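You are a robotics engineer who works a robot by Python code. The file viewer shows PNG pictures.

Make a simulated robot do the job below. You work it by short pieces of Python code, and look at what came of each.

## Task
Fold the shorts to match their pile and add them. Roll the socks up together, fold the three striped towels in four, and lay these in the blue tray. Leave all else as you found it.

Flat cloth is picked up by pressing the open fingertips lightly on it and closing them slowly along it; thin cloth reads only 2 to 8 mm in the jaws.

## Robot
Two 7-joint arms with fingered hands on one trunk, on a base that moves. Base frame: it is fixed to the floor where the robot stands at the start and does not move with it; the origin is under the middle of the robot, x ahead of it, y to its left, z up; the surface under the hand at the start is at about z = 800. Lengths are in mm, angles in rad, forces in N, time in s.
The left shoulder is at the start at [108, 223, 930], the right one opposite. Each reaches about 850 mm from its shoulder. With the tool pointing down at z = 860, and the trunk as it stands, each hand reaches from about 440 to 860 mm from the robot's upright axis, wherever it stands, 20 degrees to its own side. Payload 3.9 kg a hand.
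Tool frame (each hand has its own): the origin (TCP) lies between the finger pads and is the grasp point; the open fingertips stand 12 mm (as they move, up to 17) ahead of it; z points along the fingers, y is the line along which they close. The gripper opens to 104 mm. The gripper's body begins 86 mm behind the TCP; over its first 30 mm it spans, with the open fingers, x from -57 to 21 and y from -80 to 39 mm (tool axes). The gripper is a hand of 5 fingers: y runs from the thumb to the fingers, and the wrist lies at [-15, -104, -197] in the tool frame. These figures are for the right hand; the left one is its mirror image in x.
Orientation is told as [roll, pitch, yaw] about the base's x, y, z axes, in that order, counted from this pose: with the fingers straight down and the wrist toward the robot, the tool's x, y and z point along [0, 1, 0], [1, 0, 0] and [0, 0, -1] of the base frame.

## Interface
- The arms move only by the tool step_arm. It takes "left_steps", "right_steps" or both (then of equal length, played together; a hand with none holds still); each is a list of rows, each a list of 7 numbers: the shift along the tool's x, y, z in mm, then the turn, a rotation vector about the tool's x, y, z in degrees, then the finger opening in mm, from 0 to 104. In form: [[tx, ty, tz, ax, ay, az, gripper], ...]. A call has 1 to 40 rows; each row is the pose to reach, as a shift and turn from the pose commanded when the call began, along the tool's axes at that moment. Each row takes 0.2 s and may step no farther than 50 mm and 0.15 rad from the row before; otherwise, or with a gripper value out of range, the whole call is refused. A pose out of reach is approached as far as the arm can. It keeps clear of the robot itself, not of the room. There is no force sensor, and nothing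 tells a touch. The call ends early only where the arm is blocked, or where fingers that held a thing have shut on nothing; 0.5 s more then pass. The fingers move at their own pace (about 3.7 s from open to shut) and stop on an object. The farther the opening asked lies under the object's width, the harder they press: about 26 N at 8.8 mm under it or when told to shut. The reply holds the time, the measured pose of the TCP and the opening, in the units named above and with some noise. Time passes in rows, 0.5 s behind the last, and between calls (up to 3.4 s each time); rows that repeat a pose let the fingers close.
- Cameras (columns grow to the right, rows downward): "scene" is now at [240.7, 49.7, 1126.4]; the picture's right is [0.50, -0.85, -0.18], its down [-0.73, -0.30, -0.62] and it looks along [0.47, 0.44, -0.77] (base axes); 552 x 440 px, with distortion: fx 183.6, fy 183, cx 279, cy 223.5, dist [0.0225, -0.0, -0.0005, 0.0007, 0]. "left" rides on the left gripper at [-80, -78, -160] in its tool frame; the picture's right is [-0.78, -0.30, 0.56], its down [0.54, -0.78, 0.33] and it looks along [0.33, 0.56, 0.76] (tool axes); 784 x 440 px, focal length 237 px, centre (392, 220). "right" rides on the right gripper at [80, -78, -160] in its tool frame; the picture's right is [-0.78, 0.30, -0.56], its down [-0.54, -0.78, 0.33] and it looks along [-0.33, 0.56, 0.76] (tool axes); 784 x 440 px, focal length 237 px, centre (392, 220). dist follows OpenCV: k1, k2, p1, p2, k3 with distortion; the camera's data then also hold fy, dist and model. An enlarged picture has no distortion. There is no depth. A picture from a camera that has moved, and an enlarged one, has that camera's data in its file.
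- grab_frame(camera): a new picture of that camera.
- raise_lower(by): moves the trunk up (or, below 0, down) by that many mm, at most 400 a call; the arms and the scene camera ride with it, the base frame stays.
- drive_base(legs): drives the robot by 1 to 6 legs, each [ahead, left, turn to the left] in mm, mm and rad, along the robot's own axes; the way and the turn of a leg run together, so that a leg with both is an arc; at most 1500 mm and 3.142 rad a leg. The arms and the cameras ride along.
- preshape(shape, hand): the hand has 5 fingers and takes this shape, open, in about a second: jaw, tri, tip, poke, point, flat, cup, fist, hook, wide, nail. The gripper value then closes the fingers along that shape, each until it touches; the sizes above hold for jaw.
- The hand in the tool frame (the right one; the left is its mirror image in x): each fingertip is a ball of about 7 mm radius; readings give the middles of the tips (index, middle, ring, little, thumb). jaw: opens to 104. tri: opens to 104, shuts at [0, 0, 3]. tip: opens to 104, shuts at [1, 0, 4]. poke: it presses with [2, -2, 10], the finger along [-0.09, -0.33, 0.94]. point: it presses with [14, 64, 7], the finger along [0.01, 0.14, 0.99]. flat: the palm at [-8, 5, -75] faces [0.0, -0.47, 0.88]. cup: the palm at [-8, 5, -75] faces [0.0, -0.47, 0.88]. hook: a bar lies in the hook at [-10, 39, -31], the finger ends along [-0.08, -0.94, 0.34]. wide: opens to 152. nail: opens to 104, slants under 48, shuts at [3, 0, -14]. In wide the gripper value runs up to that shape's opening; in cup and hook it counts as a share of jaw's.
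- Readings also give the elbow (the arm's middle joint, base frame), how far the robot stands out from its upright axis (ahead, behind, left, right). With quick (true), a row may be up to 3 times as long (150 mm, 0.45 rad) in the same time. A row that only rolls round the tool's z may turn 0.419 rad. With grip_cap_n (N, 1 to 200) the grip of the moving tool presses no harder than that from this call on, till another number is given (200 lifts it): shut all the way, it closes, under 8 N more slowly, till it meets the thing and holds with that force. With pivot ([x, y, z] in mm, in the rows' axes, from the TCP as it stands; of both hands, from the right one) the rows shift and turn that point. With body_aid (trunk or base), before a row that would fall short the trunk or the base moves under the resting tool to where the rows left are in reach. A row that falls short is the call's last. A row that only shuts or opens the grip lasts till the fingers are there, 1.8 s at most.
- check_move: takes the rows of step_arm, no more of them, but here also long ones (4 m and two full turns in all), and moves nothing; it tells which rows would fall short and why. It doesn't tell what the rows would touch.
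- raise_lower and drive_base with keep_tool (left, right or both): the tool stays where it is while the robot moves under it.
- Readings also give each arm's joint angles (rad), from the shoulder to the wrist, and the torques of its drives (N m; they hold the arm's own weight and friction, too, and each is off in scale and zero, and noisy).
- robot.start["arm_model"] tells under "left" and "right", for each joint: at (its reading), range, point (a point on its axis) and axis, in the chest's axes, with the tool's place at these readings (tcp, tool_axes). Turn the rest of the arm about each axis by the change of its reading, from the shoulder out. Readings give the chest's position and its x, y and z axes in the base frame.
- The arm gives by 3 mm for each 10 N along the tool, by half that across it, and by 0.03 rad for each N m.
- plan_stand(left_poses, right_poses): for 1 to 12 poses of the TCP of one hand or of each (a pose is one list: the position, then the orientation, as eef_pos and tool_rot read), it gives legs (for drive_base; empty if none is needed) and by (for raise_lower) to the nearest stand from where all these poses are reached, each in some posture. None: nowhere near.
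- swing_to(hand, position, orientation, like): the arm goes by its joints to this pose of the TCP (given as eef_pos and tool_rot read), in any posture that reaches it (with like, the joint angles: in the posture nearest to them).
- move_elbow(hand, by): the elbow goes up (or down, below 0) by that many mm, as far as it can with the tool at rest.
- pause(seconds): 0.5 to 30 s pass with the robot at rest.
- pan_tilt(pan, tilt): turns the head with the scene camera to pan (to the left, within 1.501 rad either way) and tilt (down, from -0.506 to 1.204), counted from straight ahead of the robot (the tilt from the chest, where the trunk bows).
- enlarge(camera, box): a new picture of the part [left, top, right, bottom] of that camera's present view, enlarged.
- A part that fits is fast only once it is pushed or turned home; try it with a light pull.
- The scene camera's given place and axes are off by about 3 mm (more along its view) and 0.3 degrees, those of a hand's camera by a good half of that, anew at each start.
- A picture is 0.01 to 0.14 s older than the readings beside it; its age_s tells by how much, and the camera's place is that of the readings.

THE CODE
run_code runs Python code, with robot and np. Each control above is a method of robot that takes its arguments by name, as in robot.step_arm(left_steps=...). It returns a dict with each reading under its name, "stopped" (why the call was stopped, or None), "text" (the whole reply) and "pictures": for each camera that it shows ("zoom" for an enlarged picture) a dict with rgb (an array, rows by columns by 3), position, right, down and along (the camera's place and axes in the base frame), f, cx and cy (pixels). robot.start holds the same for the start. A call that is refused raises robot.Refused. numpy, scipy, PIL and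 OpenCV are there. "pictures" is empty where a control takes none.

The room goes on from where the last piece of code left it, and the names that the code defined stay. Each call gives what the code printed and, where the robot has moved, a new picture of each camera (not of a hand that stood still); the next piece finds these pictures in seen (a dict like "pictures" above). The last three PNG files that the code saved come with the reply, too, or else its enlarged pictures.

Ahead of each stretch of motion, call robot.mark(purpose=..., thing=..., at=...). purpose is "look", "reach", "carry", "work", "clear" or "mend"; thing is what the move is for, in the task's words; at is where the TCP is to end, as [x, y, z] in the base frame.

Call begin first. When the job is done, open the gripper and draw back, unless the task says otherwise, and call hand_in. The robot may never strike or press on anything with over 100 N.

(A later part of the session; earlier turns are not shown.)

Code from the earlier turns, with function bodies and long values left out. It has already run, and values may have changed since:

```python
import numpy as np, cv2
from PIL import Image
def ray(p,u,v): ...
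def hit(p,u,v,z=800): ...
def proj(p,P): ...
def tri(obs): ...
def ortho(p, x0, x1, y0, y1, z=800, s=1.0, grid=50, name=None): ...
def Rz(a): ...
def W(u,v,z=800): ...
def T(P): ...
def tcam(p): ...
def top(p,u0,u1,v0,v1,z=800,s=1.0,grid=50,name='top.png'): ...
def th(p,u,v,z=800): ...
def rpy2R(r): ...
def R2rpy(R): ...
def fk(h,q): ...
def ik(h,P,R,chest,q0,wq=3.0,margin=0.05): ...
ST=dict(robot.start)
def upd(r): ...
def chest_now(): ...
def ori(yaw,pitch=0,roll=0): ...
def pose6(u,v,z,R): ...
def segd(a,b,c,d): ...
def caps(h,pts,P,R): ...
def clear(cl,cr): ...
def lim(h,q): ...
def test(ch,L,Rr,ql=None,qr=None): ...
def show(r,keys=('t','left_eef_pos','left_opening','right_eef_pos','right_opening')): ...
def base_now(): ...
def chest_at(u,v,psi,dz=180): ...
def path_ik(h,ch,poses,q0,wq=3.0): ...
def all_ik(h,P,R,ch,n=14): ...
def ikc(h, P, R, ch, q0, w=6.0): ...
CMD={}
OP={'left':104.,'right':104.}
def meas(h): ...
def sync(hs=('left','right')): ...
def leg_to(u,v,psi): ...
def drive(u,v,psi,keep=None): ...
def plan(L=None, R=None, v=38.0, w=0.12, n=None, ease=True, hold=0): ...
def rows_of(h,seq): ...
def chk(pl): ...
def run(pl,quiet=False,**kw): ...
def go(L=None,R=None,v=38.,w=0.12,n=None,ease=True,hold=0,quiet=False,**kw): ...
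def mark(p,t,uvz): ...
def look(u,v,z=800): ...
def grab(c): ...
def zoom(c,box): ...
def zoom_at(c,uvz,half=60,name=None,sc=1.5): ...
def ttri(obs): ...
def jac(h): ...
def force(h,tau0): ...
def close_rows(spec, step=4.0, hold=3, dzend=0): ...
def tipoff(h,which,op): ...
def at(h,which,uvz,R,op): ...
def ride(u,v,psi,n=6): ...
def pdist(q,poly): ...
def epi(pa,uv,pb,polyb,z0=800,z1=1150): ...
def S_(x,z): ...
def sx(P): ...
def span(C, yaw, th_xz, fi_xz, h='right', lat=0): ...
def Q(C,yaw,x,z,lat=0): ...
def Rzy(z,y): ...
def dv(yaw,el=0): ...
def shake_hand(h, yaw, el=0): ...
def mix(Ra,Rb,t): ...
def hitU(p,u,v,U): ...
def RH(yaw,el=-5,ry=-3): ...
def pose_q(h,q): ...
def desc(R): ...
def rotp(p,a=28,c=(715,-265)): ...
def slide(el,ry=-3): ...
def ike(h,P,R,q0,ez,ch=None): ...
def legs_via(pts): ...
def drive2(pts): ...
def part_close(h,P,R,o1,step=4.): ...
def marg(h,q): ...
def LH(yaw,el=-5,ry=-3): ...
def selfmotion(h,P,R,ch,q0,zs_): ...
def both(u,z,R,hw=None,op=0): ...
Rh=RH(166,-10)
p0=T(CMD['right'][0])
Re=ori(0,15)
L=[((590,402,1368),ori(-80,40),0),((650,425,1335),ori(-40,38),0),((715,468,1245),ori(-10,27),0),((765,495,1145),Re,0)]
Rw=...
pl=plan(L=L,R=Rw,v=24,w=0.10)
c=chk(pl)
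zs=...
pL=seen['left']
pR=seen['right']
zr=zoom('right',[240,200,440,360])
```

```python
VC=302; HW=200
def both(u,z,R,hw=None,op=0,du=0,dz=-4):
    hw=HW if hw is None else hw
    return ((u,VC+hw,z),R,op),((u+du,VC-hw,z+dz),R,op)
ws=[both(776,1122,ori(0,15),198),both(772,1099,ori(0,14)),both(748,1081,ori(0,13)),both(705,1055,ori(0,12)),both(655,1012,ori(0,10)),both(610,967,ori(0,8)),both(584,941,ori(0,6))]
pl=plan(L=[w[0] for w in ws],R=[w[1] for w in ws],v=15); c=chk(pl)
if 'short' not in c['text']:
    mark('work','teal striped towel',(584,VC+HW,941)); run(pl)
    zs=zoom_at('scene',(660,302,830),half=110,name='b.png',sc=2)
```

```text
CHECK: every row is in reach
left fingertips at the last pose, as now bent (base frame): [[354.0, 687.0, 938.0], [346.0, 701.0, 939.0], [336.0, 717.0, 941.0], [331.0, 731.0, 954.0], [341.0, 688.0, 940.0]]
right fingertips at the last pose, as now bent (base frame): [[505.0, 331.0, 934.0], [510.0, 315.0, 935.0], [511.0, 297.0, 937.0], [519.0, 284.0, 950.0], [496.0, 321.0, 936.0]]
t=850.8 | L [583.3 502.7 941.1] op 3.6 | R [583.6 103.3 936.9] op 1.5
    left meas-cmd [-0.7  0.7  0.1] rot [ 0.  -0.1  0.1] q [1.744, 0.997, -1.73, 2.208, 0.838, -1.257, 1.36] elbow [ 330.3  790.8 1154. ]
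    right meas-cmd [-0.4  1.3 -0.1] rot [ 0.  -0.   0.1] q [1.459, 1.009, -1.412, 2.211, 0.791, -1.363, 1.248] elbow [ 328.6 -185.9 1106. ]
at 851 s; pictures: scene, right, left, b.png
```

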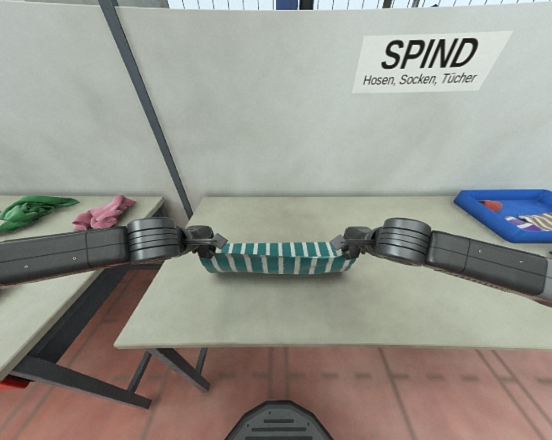

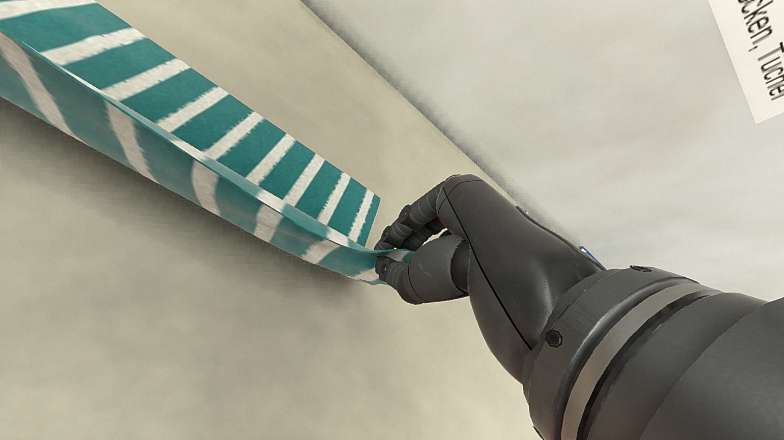

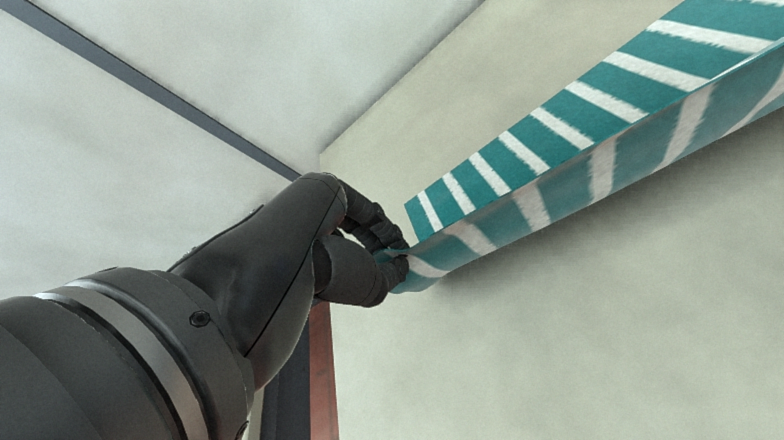

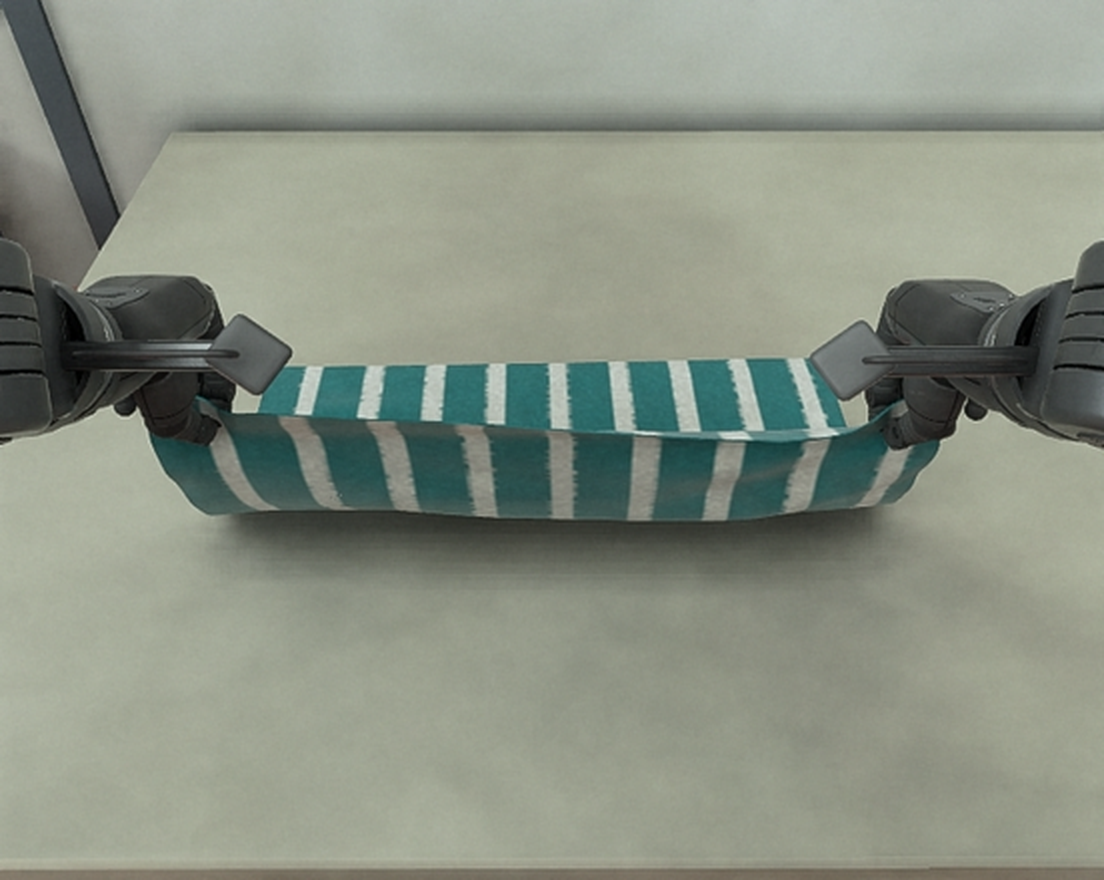

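```python
import inspect
print(base_now())
for h in ('left','right'): print(h, meas(h))
```

```text
(np.float64(111.227365039614), np.float64(304.0561186135619), np.float64(0.2884409123645332))
left (array([342.9, 689.5, 941.1]), array([[-0.4,  0.9,  0.1],
       [ 0.9,  0.4,  0. ],
       [-0. ,  0.1, -1. ]]))
right (array([498. , 321.4, 936.9]), array([[-0.4,  0.9,  0.1],
       [ 0.9,  0.4,  0. ],
       [-0. ,  0.1, -1. ]]))
at 851 s; pictures: none, as the robot has not moved
```

```python
pl_=grab('left'); pr_=grab('right'); ps_=grab('scene')
a=np.vstack([pl_['rgb'],pr_['rgb']])
Image.fromarray(a).resize((1176,1320),Image.LANCZOS).save('hands.png')
top(ps_,450,950,0,620,803,1.6,50,'top.png')
Image.fromarray(ps_['rgb']).resize((1104,880),Image.LANCZOS).save('scene.png')
print(th(pl_,404,205,803),th(pr_,380,197,803))
```

```text
[765.4 531.1 803. ] [777.1  83.2 803. ]
at 851 s; pictures: hands.png, top.png, scene.png
```

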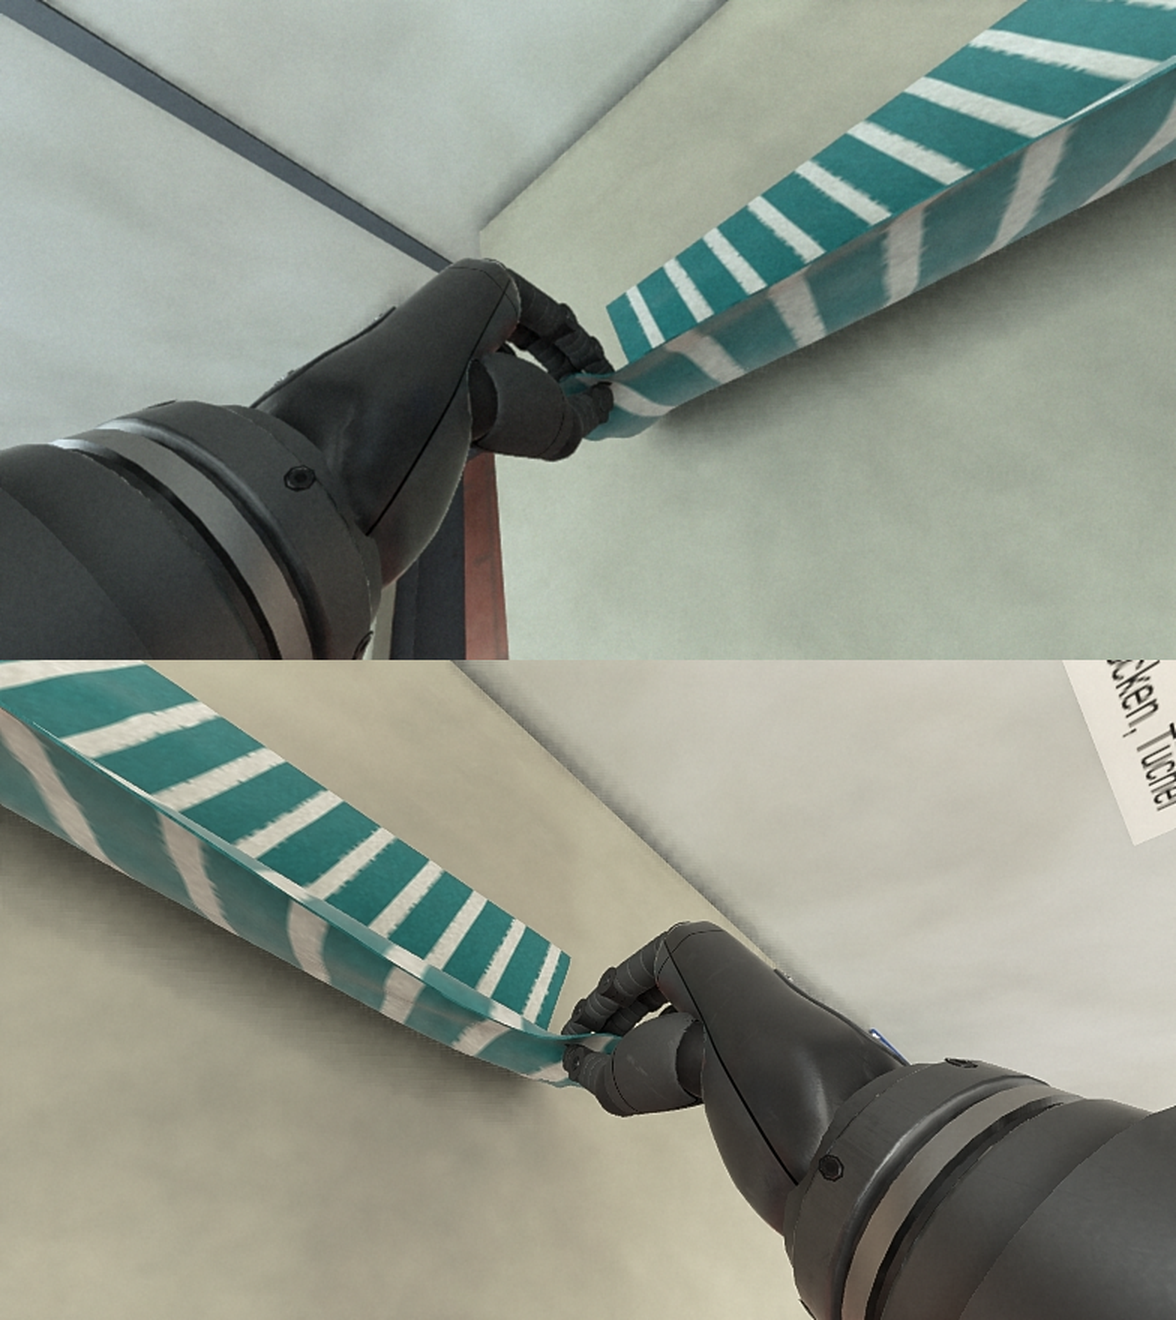

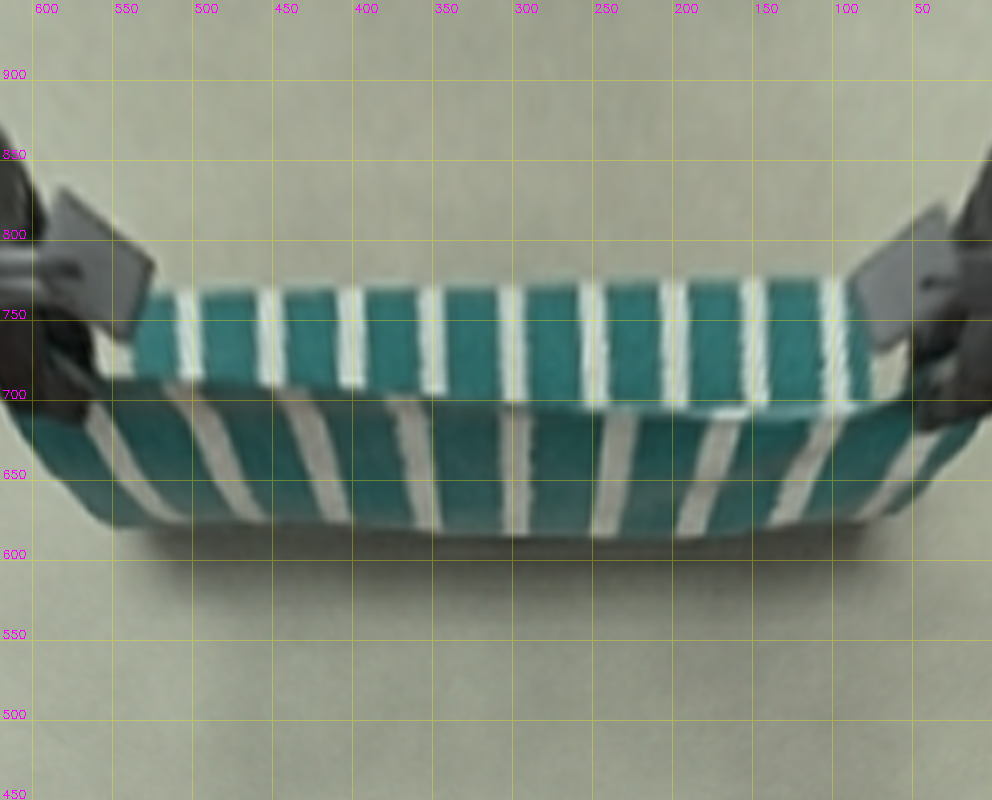

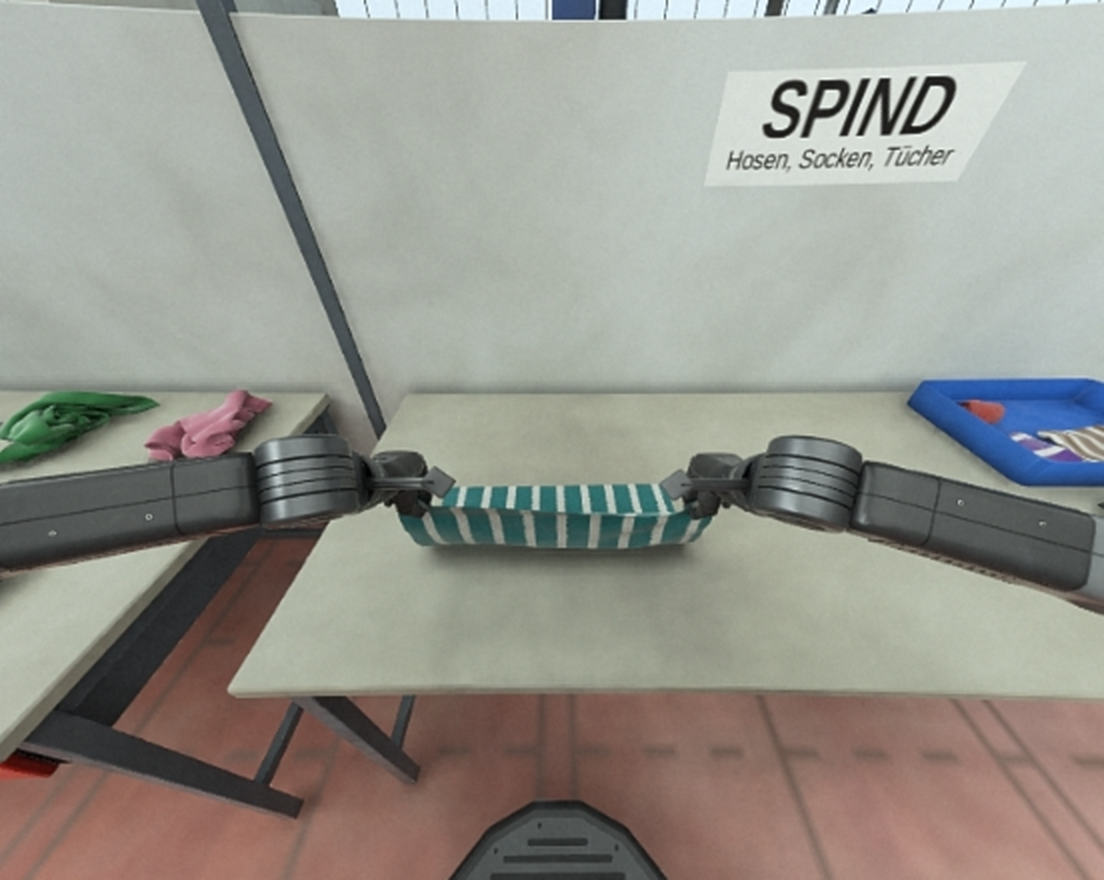

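```python
VC=303.5
ws=[both(635,925,ori(0,3),hw=200,du=1),both(693,882,ori(0,-4),hw=200,du=2),both(724,846,ori(0,-11),hw=199.5,du=3,dz=-2),both(738,822,ori(0,-16),hw=199.5,du=4,dz=0)]
pl=plan(L=[w[0] for w in ws],R=[w[1] for w in ws],v=22)
c=chk(pl); print(c['text'][:600])
if 'short' not in c['text']:
    mark('work','teal striped towel: first fold',(738,503,822))
    run(pl)
    pl_=grab('left'); pr_=grab('right'); ps_=grab('scene')
    Image.fromarray(np.vstack([pl_['rgb'],pr_['rgb']])).resize((1176,1320),Image.LANCZOS).save('hands.png')
    top(ps_,450,950,0,620,806,1.6,50,'top.png')
```

```text
CHECK: every row is in reach
left fingertips at the last pose, as now bent (base frame): [[494.0, 747.0, 816.0], [487.0, 762.0, 817.0], [478.0, 777.0, 821.0], [477.0, 793.0, 832.0], [482.0, 749.0, 822.0]]
right fingertips at the last pose, as now bent (base frame): [[648.0, 394.0, 816.0], [653.0, 378.0, 818.0], [656.0, 360.0, 821.0], [668.0, 349.0, 833.0], [640.0, 384.0, 822.0]]
every row is in reach
left fingertips at the last pose, as now bent (base frame): [[494.0, 747.0, 816.0], [487.0, 762.0, 817.0], [478.0, 777.0, 821.0], [477.0, 793.0, 832.0], [482.0, 749.0, 822.0]]
right fingertips at the last pose, as now bent (base frame): [[648.0, 394.0, 816.0], [653.0, 378.0, 818.0], [656.0, 360.0, 821.0], [668.0, 349.0, 833.0], [640.0, 384.0, 822.0]]
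t=853.8 | L [737.5 503.4 822.2] op 3.6 | R [741.8 106.  822.9] op 1.3
    left meas-cmd [-0.5  0.4  0.2] rot [-0.1 -0.1 -0.1] q [1.559, 0.503, -1.74, 1.1, 1.368, -1.049, 0.681] elbow [ 432.9  668.5 1108. ]
    right meas-cmd [-0.2  2.   0.9] rot [ 0.1 -0.2  0.3] q [1.419, 0.501, -1.459, 1.084, 1.18, -1.176, 0.63] elbow [ 430.   -58.2 1073. ]
at 854 s; pictures: scene, right, left, hands.png, top.png
```

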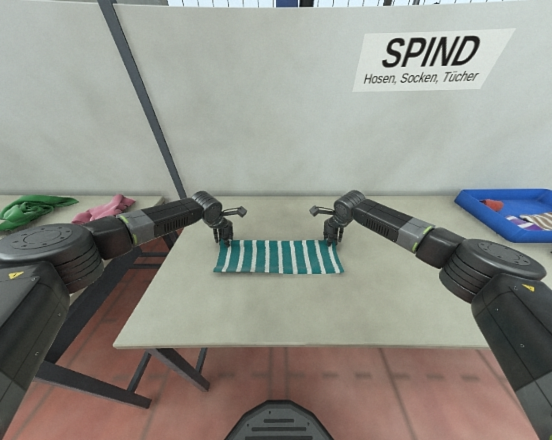

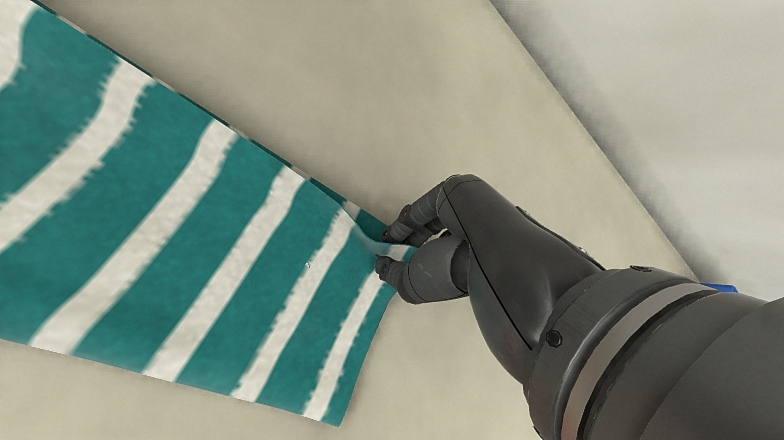

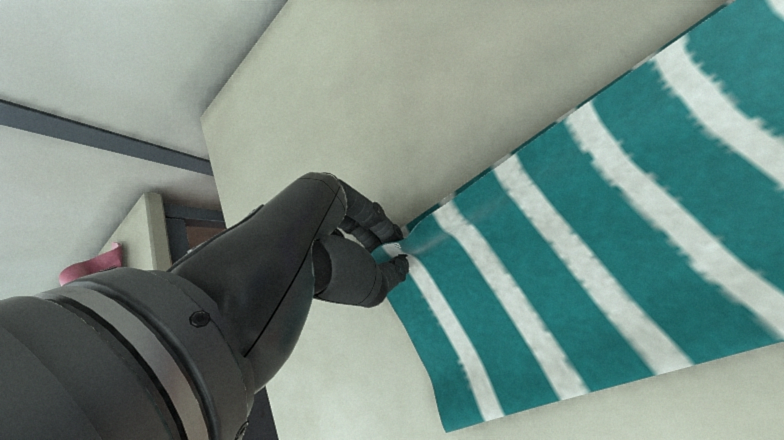

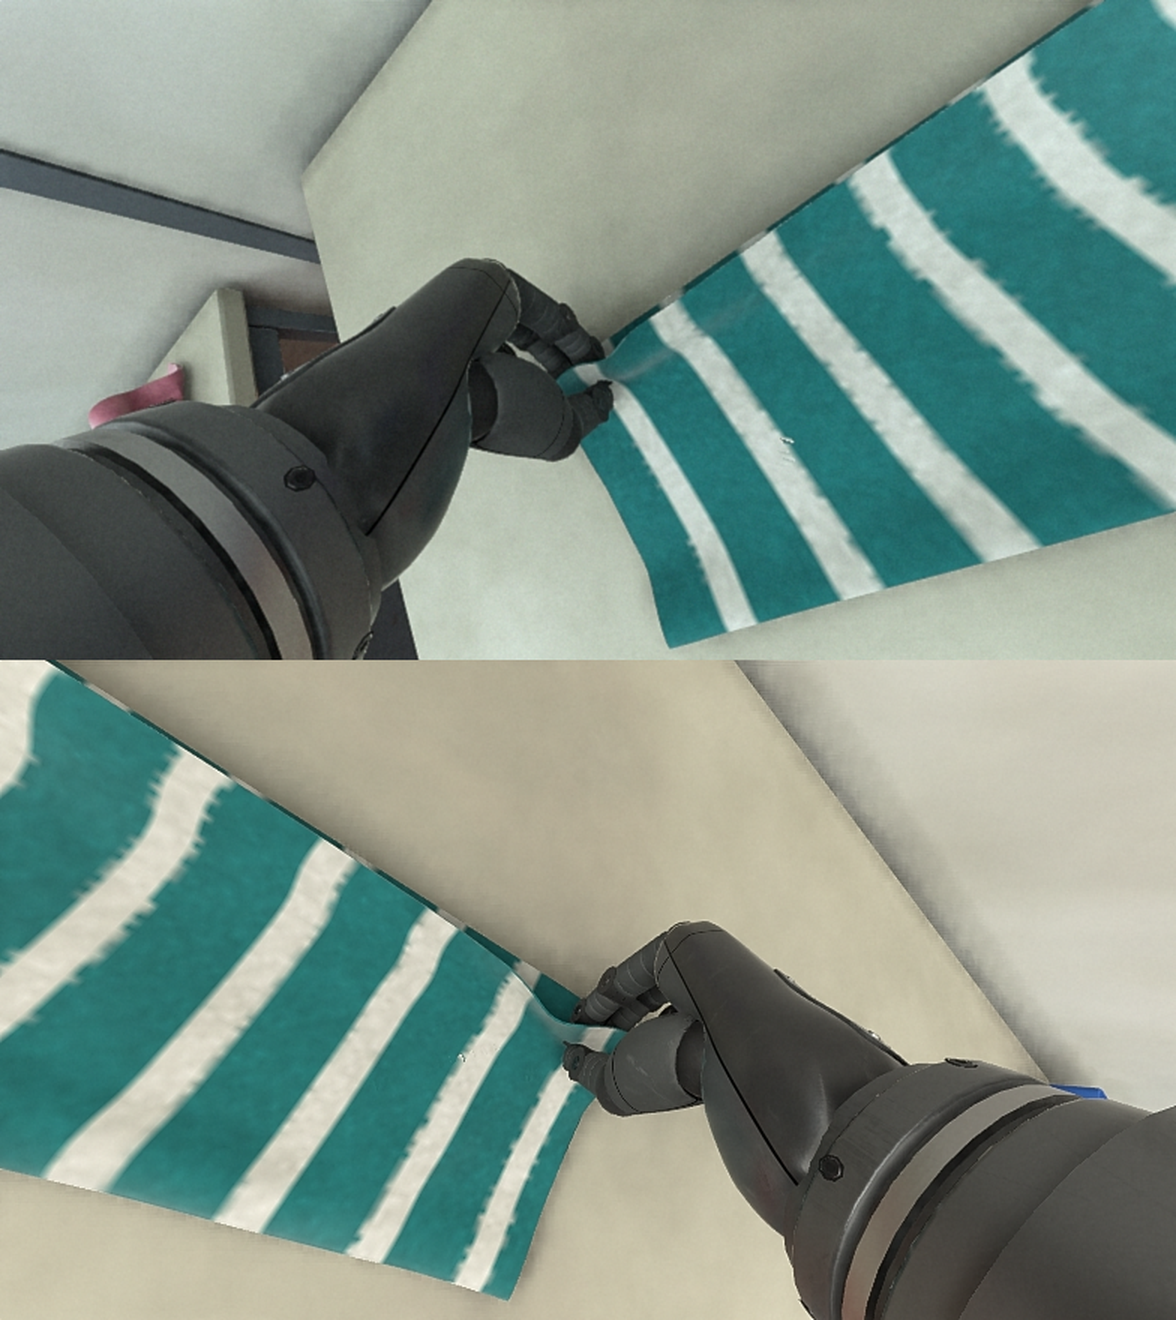

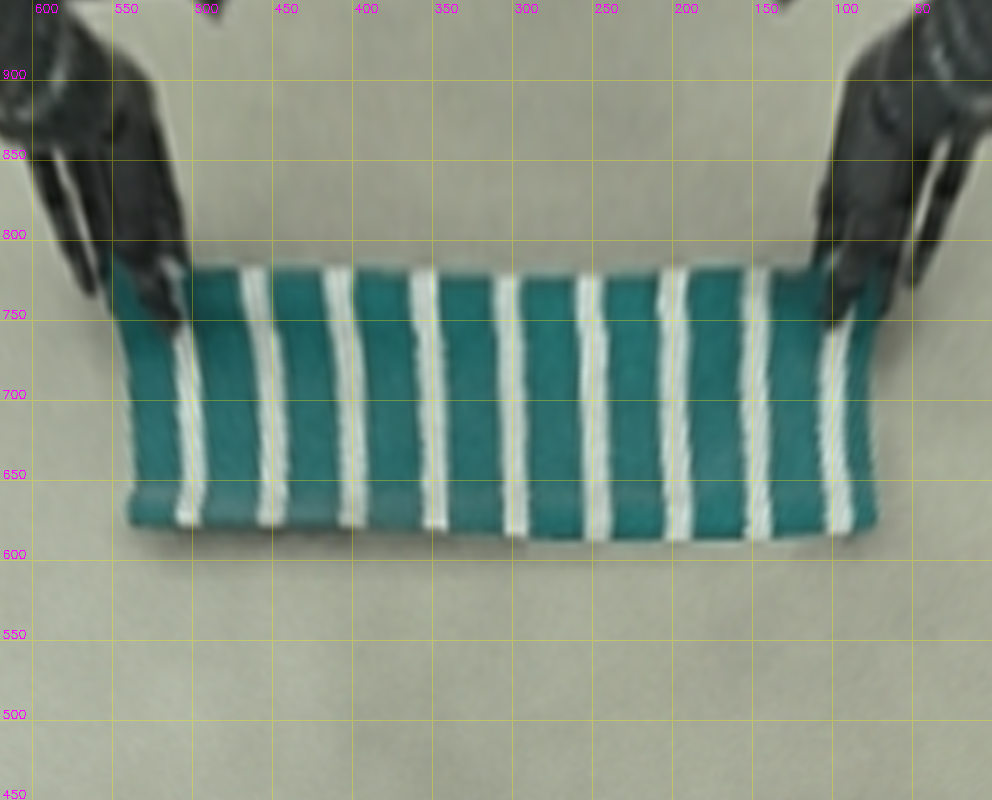

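```python
fn=both.__code__.co_filename; print(fn, close_rows.__code__.co_filename)
for o in (0,10,22,34,50,70,85,96,104): print(o,tipoff('left','thumb',o),tipoff('left','fing',o))
for h in('left','right'): print(h,ST[h+'_fingertips'] if h+'_fingertips' in ST else [k for k in ST])
```

```text
code272 code19
0 [ 0.  -7.5  2.8] [2.5 7.  4.1]
10 [  0.  -12.5   2.8] [ 2.5 12.   4.1]
22 [  0.  -18.5   2.8] [ 2.5 18.   4.1]
34 [  0.  -24.5   2.8] [ 2.5 24.   4.1]
50 [  0.  -32.5   2.8] [ 2.5 32.   4.1]
70 [  0.  -42.5   2.8] [ 2.5 42.   4.1]
85 [  0.  -50.    2.8] [ 2.5 49.5  4.1]
96 [  0.  -55.5   2.8] [ 2.5 55.   4.1]
104 [  0.  -59.5   2.8] [ 2.5 59.   4.1]
left [[-6.2, 10.1, 3.5], [10.2, 7.5, 2.7], [28.0, 4.2, -0.2], [43.4, 5.2, -12.6], [-0.4, -3.3, 1.2]]
right [[6.5, 8.3, 4.3], [-10.6, 7.4, 3.4], [-28.3, 1.1, 1.0], [-42.4, 5.1, -12.0], [-0.1, -3.2, 2.0]]
at 854 s; pictures: none, as the robot has not moved
```

```python
import linecache
R0_=ori(0,-16); pl={}
tl=np.array(T(CMD['left'][0]))+T(R0_@tipoff('left','thumb',2)); tr=np.array(T(CMD['right'][0]))+T(R0_@tipoff('right','thumb',2))
print(tl,tr)
steps=((10,-13,0,0),(22,-9,0,0),(38,-4,1,1))
L=[at('left','thumb',tl+np.array([-d,0,dz]),ori(0,p),o) for o,p,d,dz in steps]
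Rw=[at('right','thumb',tr+np.array([-d,0,dz]),ori(0,p),o) for o,p,d,dz in steps]
print([np.round(x[0],1) for x in L],[np.round(x[0],1) for x in Rw])
mark('clear','teal striped towel',(692,335,915))
p1=plan(L=L,R=Rw,v=3.2,ease=False,hold=2); print(len(p1['left']))
keep=(dict(CMD),dict(OP))
for h in p1: CMD[h]=p1[h][-1][:2]; OP[h]=p1[h][-1][2]
L2=[((752,503,855),ori(0,-1),44),((738,470,908),ori(-20,2),58),((712,400,925),ori(-55,2),78),((694,335,915),ori(-86,1.5),96)]
R2=[((756,104,855),ori(0,-1),44),((738,88,908),ori(4,4),45),((690,58,960),ori(12,8),45),((640,35,990),ori(22,12),45)]
p2=plan(L=L2,R=R2,v=28)
CMD.update(keep[0]); OP.update(keep[1])
pl={h:p1[h]+p2[h] for h in p1}; c=chk(pl); print(c['text'][:40])
if 'short' not in c['text']:
    run(pl)
    zs=zoom_at('scene',(690,303,810),half=85,name='c.png',sc=2)
    top(zs,560,820,30,570,z=806,s=2.4,name='a.png')
```

```text
[729.1 503.  821.7] [733.1 104.  821.7]
[array([741.9, 503. , 821.6]), array([747.8, 503. , 821.5]), array([754.7, 503. , 823.6])] [array([745.9, 104. , 821.6]), array([751.8, 104. , 821.5]), array([758.7, 104. , 823.6])]
8
CHECK: every row is in reach
left fingertips at the last pose, as now bent (base frame): [[509.0, 566.0, 911.0], [522.0, 576.0, 912.0], [536.0, 587.0, 915.0], [551.0, 592.0, 927.0], [508.0, 581.0, 914.0]]
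right fingertips at the last pose, as now bent (base frame): [[579.0, 293.0, 988.0], [589.0, 279.0, 989.0], [597.0, 263.0, 990.0], [608.0, 253.0, 1003.0], [574.0, 280.0, 989.0]]
every row is in reach
left fingertips at
t=860.5 | L [693.5 335.  915.3] op 96.8 | R [640.2  36.1 990. ] op 43.9
    left meas-cmd [-0.5  0.   0.3] rot [0.  0.  0.2] q [1.531, 0.349, -1.435, 1.038, 1.951, -1.157, -0.923] elbow [ 450.8  620.8 1104. ]
    right meas-cmd [0.2 1.1 0. ] rot [ 0.1 -0.1  0.2] q [1.517, 1.204, -1.335, 1.946, 1.23, -0.899, 0.454] elbow [ 276.1 -218.  1124. ]
at 861 s; pictures: scene, right, left, c.png, a.png
```

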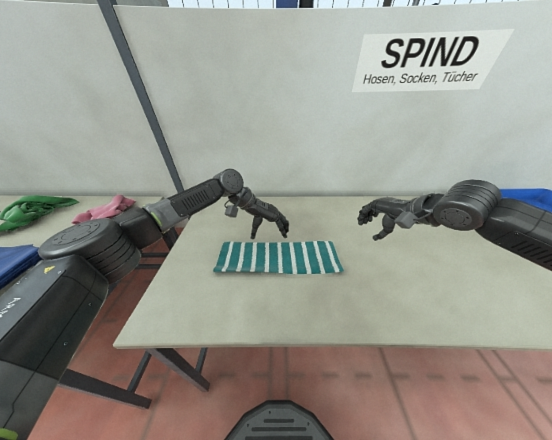

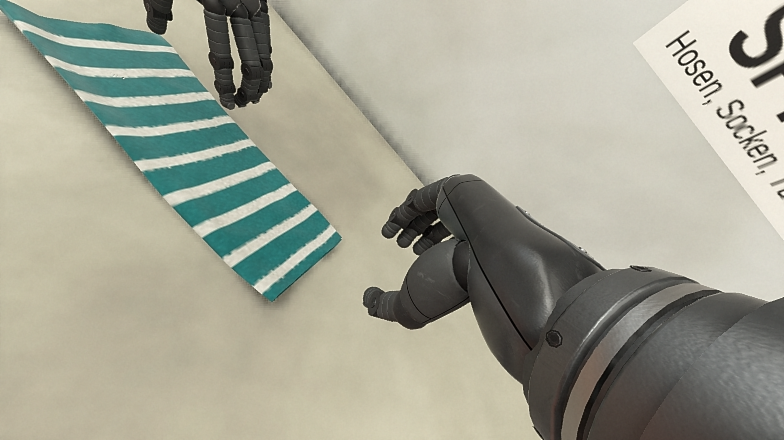

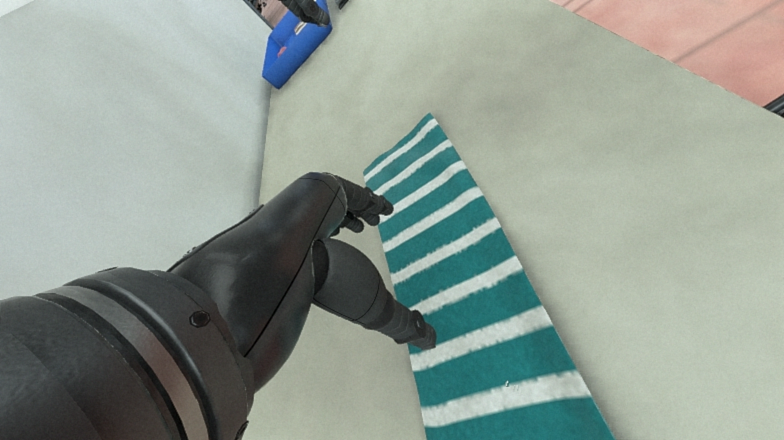

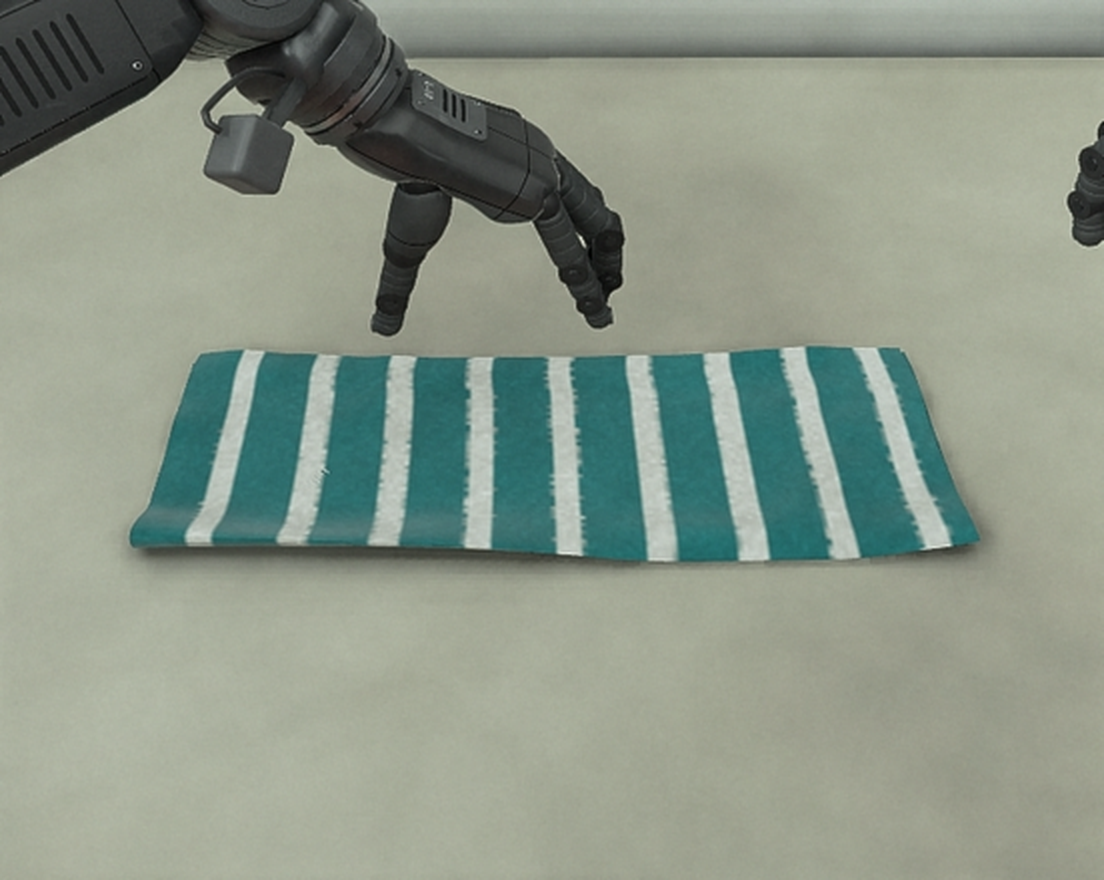

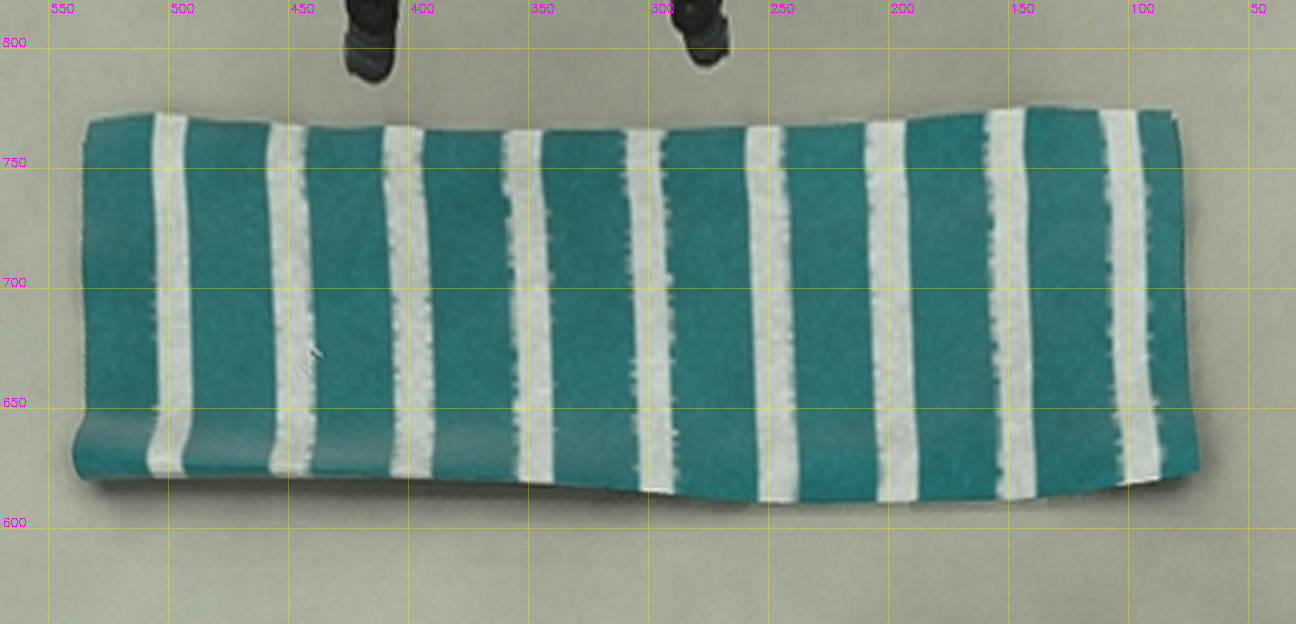

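```python
Rp=ori(-89,1.3); PP=(684,311,809.5)
mark('reach','teal striped towel',PP)
pl=plan(L=[((686,316,862),Rp,98),((684,311,826),Rp,98),(PP,Rp,98)],v=22)
c=chk(pl)
if 'short' not in c['text']:
    run(pl)
    z0=zoom_at('scene',(690,303,810),half=85)
    mark('work','teal striped towel',PP)
    r=run(close_rows({'left':(PP,PP,Rp)},step=4,hold=3),grip_cap_n=20)
    print(ST['left_fingertips'])
    zs=zoom_at('scene',(690,303,810),half=85,name='c.png',sc=2)
    top(zs,560,820,30,570,z=806,s=2.4,name='a.png')
    zr=zoom_at('right',(690,305,820),half=120,name='b.png')
```

```text
CHECK: every row is in reach
left fingertips at the last pose, as now bent (base frame): [[527.0, 499.0, 807.0], [542.0, 506.0, 807.0], [558.0, 513.0, 811.0], [571.0, 520.0, 829.0], [487.0, 603.0, 805.0]]
t=862.4 | L [684.  310.6 812.2] op 97.6 | R [639.5  36.  990.4] op 43.9
    left meas-cmd [ 0.  -0.4  2.7] rot [ 0.1 -0.3  0. ] q [1.363, 0.253, -1.457, 0.922, 1.913, -1.058, -1.084] elbow [ 447.9  590.6 1051. ]
t=872.7 | L [684.4 310.7 812.7] op 9.7 | R [640.   36.1 990.1] op 43.9
    left meas-cmd [ 0.4 -0.3  3.2] rot [-0.1 -0.2 -0.1] q [1.361, 0.255, -1.454, 0.922, 1.916, -1.059, -1.087] elbow [ 447.9  590.6 1051. ]
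[[-4.7, 13.1, 3.4], [10.7, 11.4, 2.5], [26.4, 8.4, 1.2], [42.1, 10.1, -11.7], [0.0, -4.7, 1.1]]
at 873 s; pictures: scene, left, c.png, a.png, b.png
```

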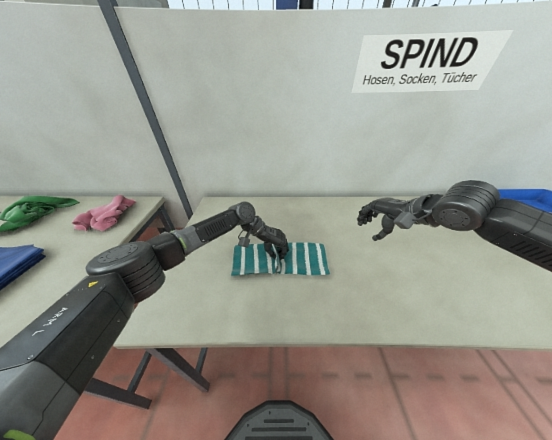

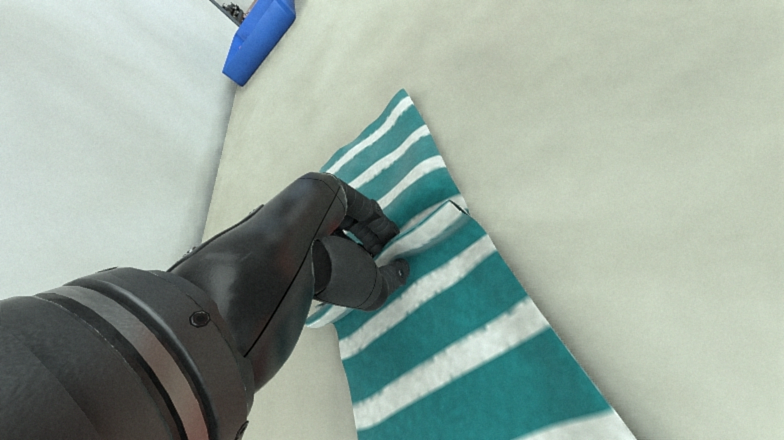

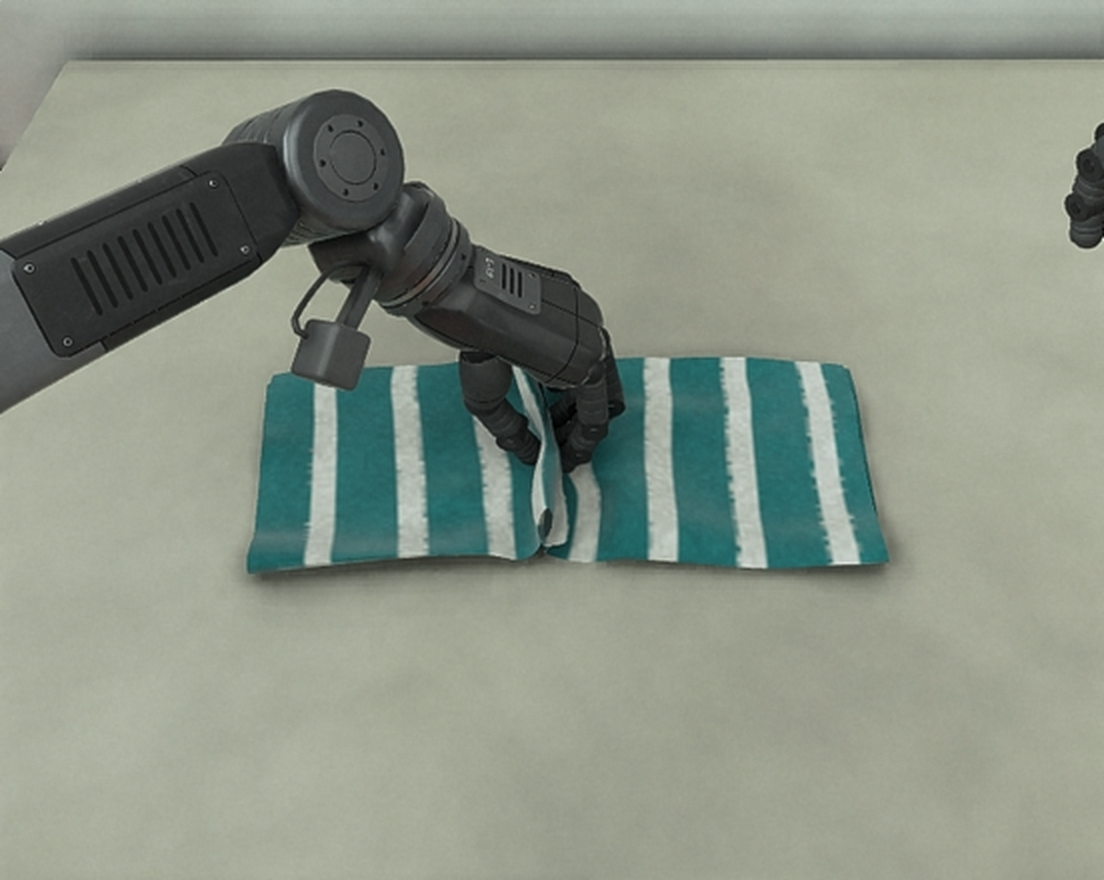

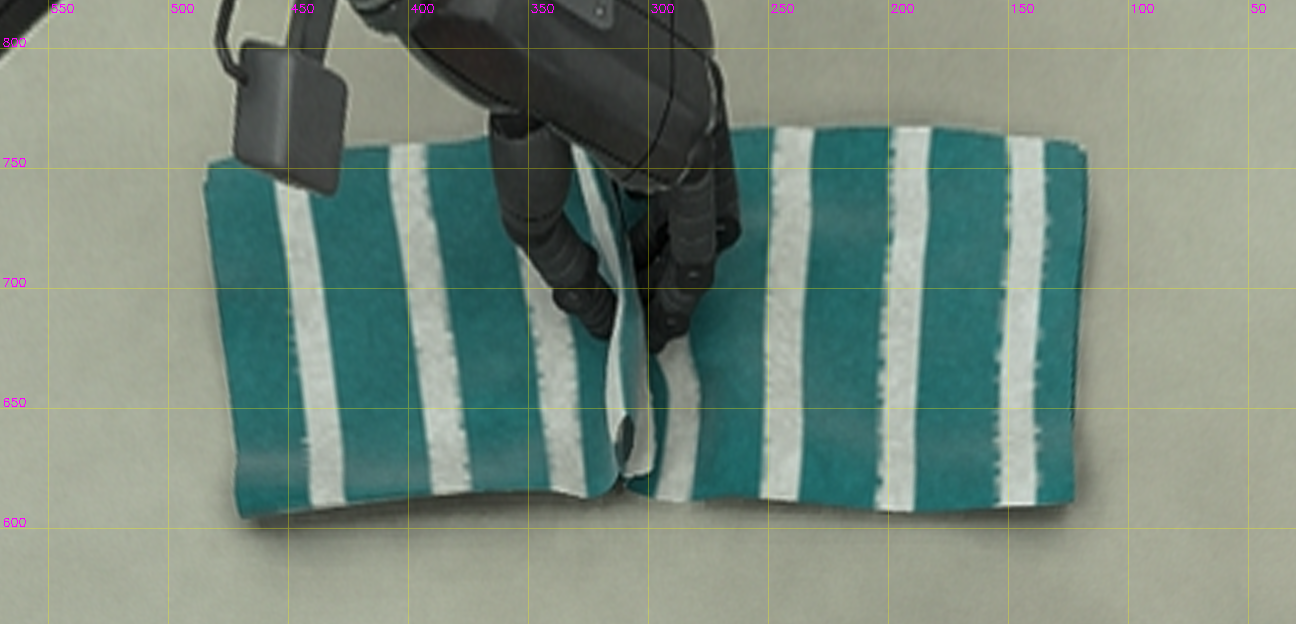

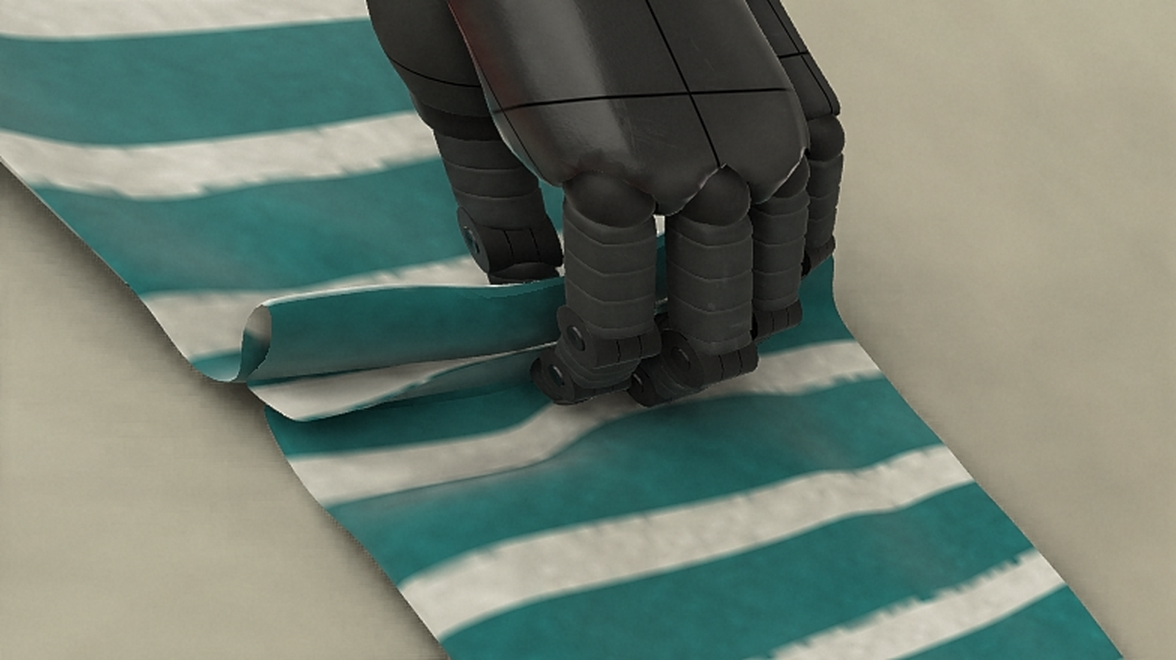

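```python
zs=zoom_at('scene',(660,308,820),half=25,name='c.png',sc=2)
zl=zoom_at('left',(655,311,825),half=70,name='a.png',sc=1.5)
zr=zoom_at('right',(660,305,820),half=60,name='b.png')
```

```text
at 873 s; pictures: c.png, a.png, b.png
```

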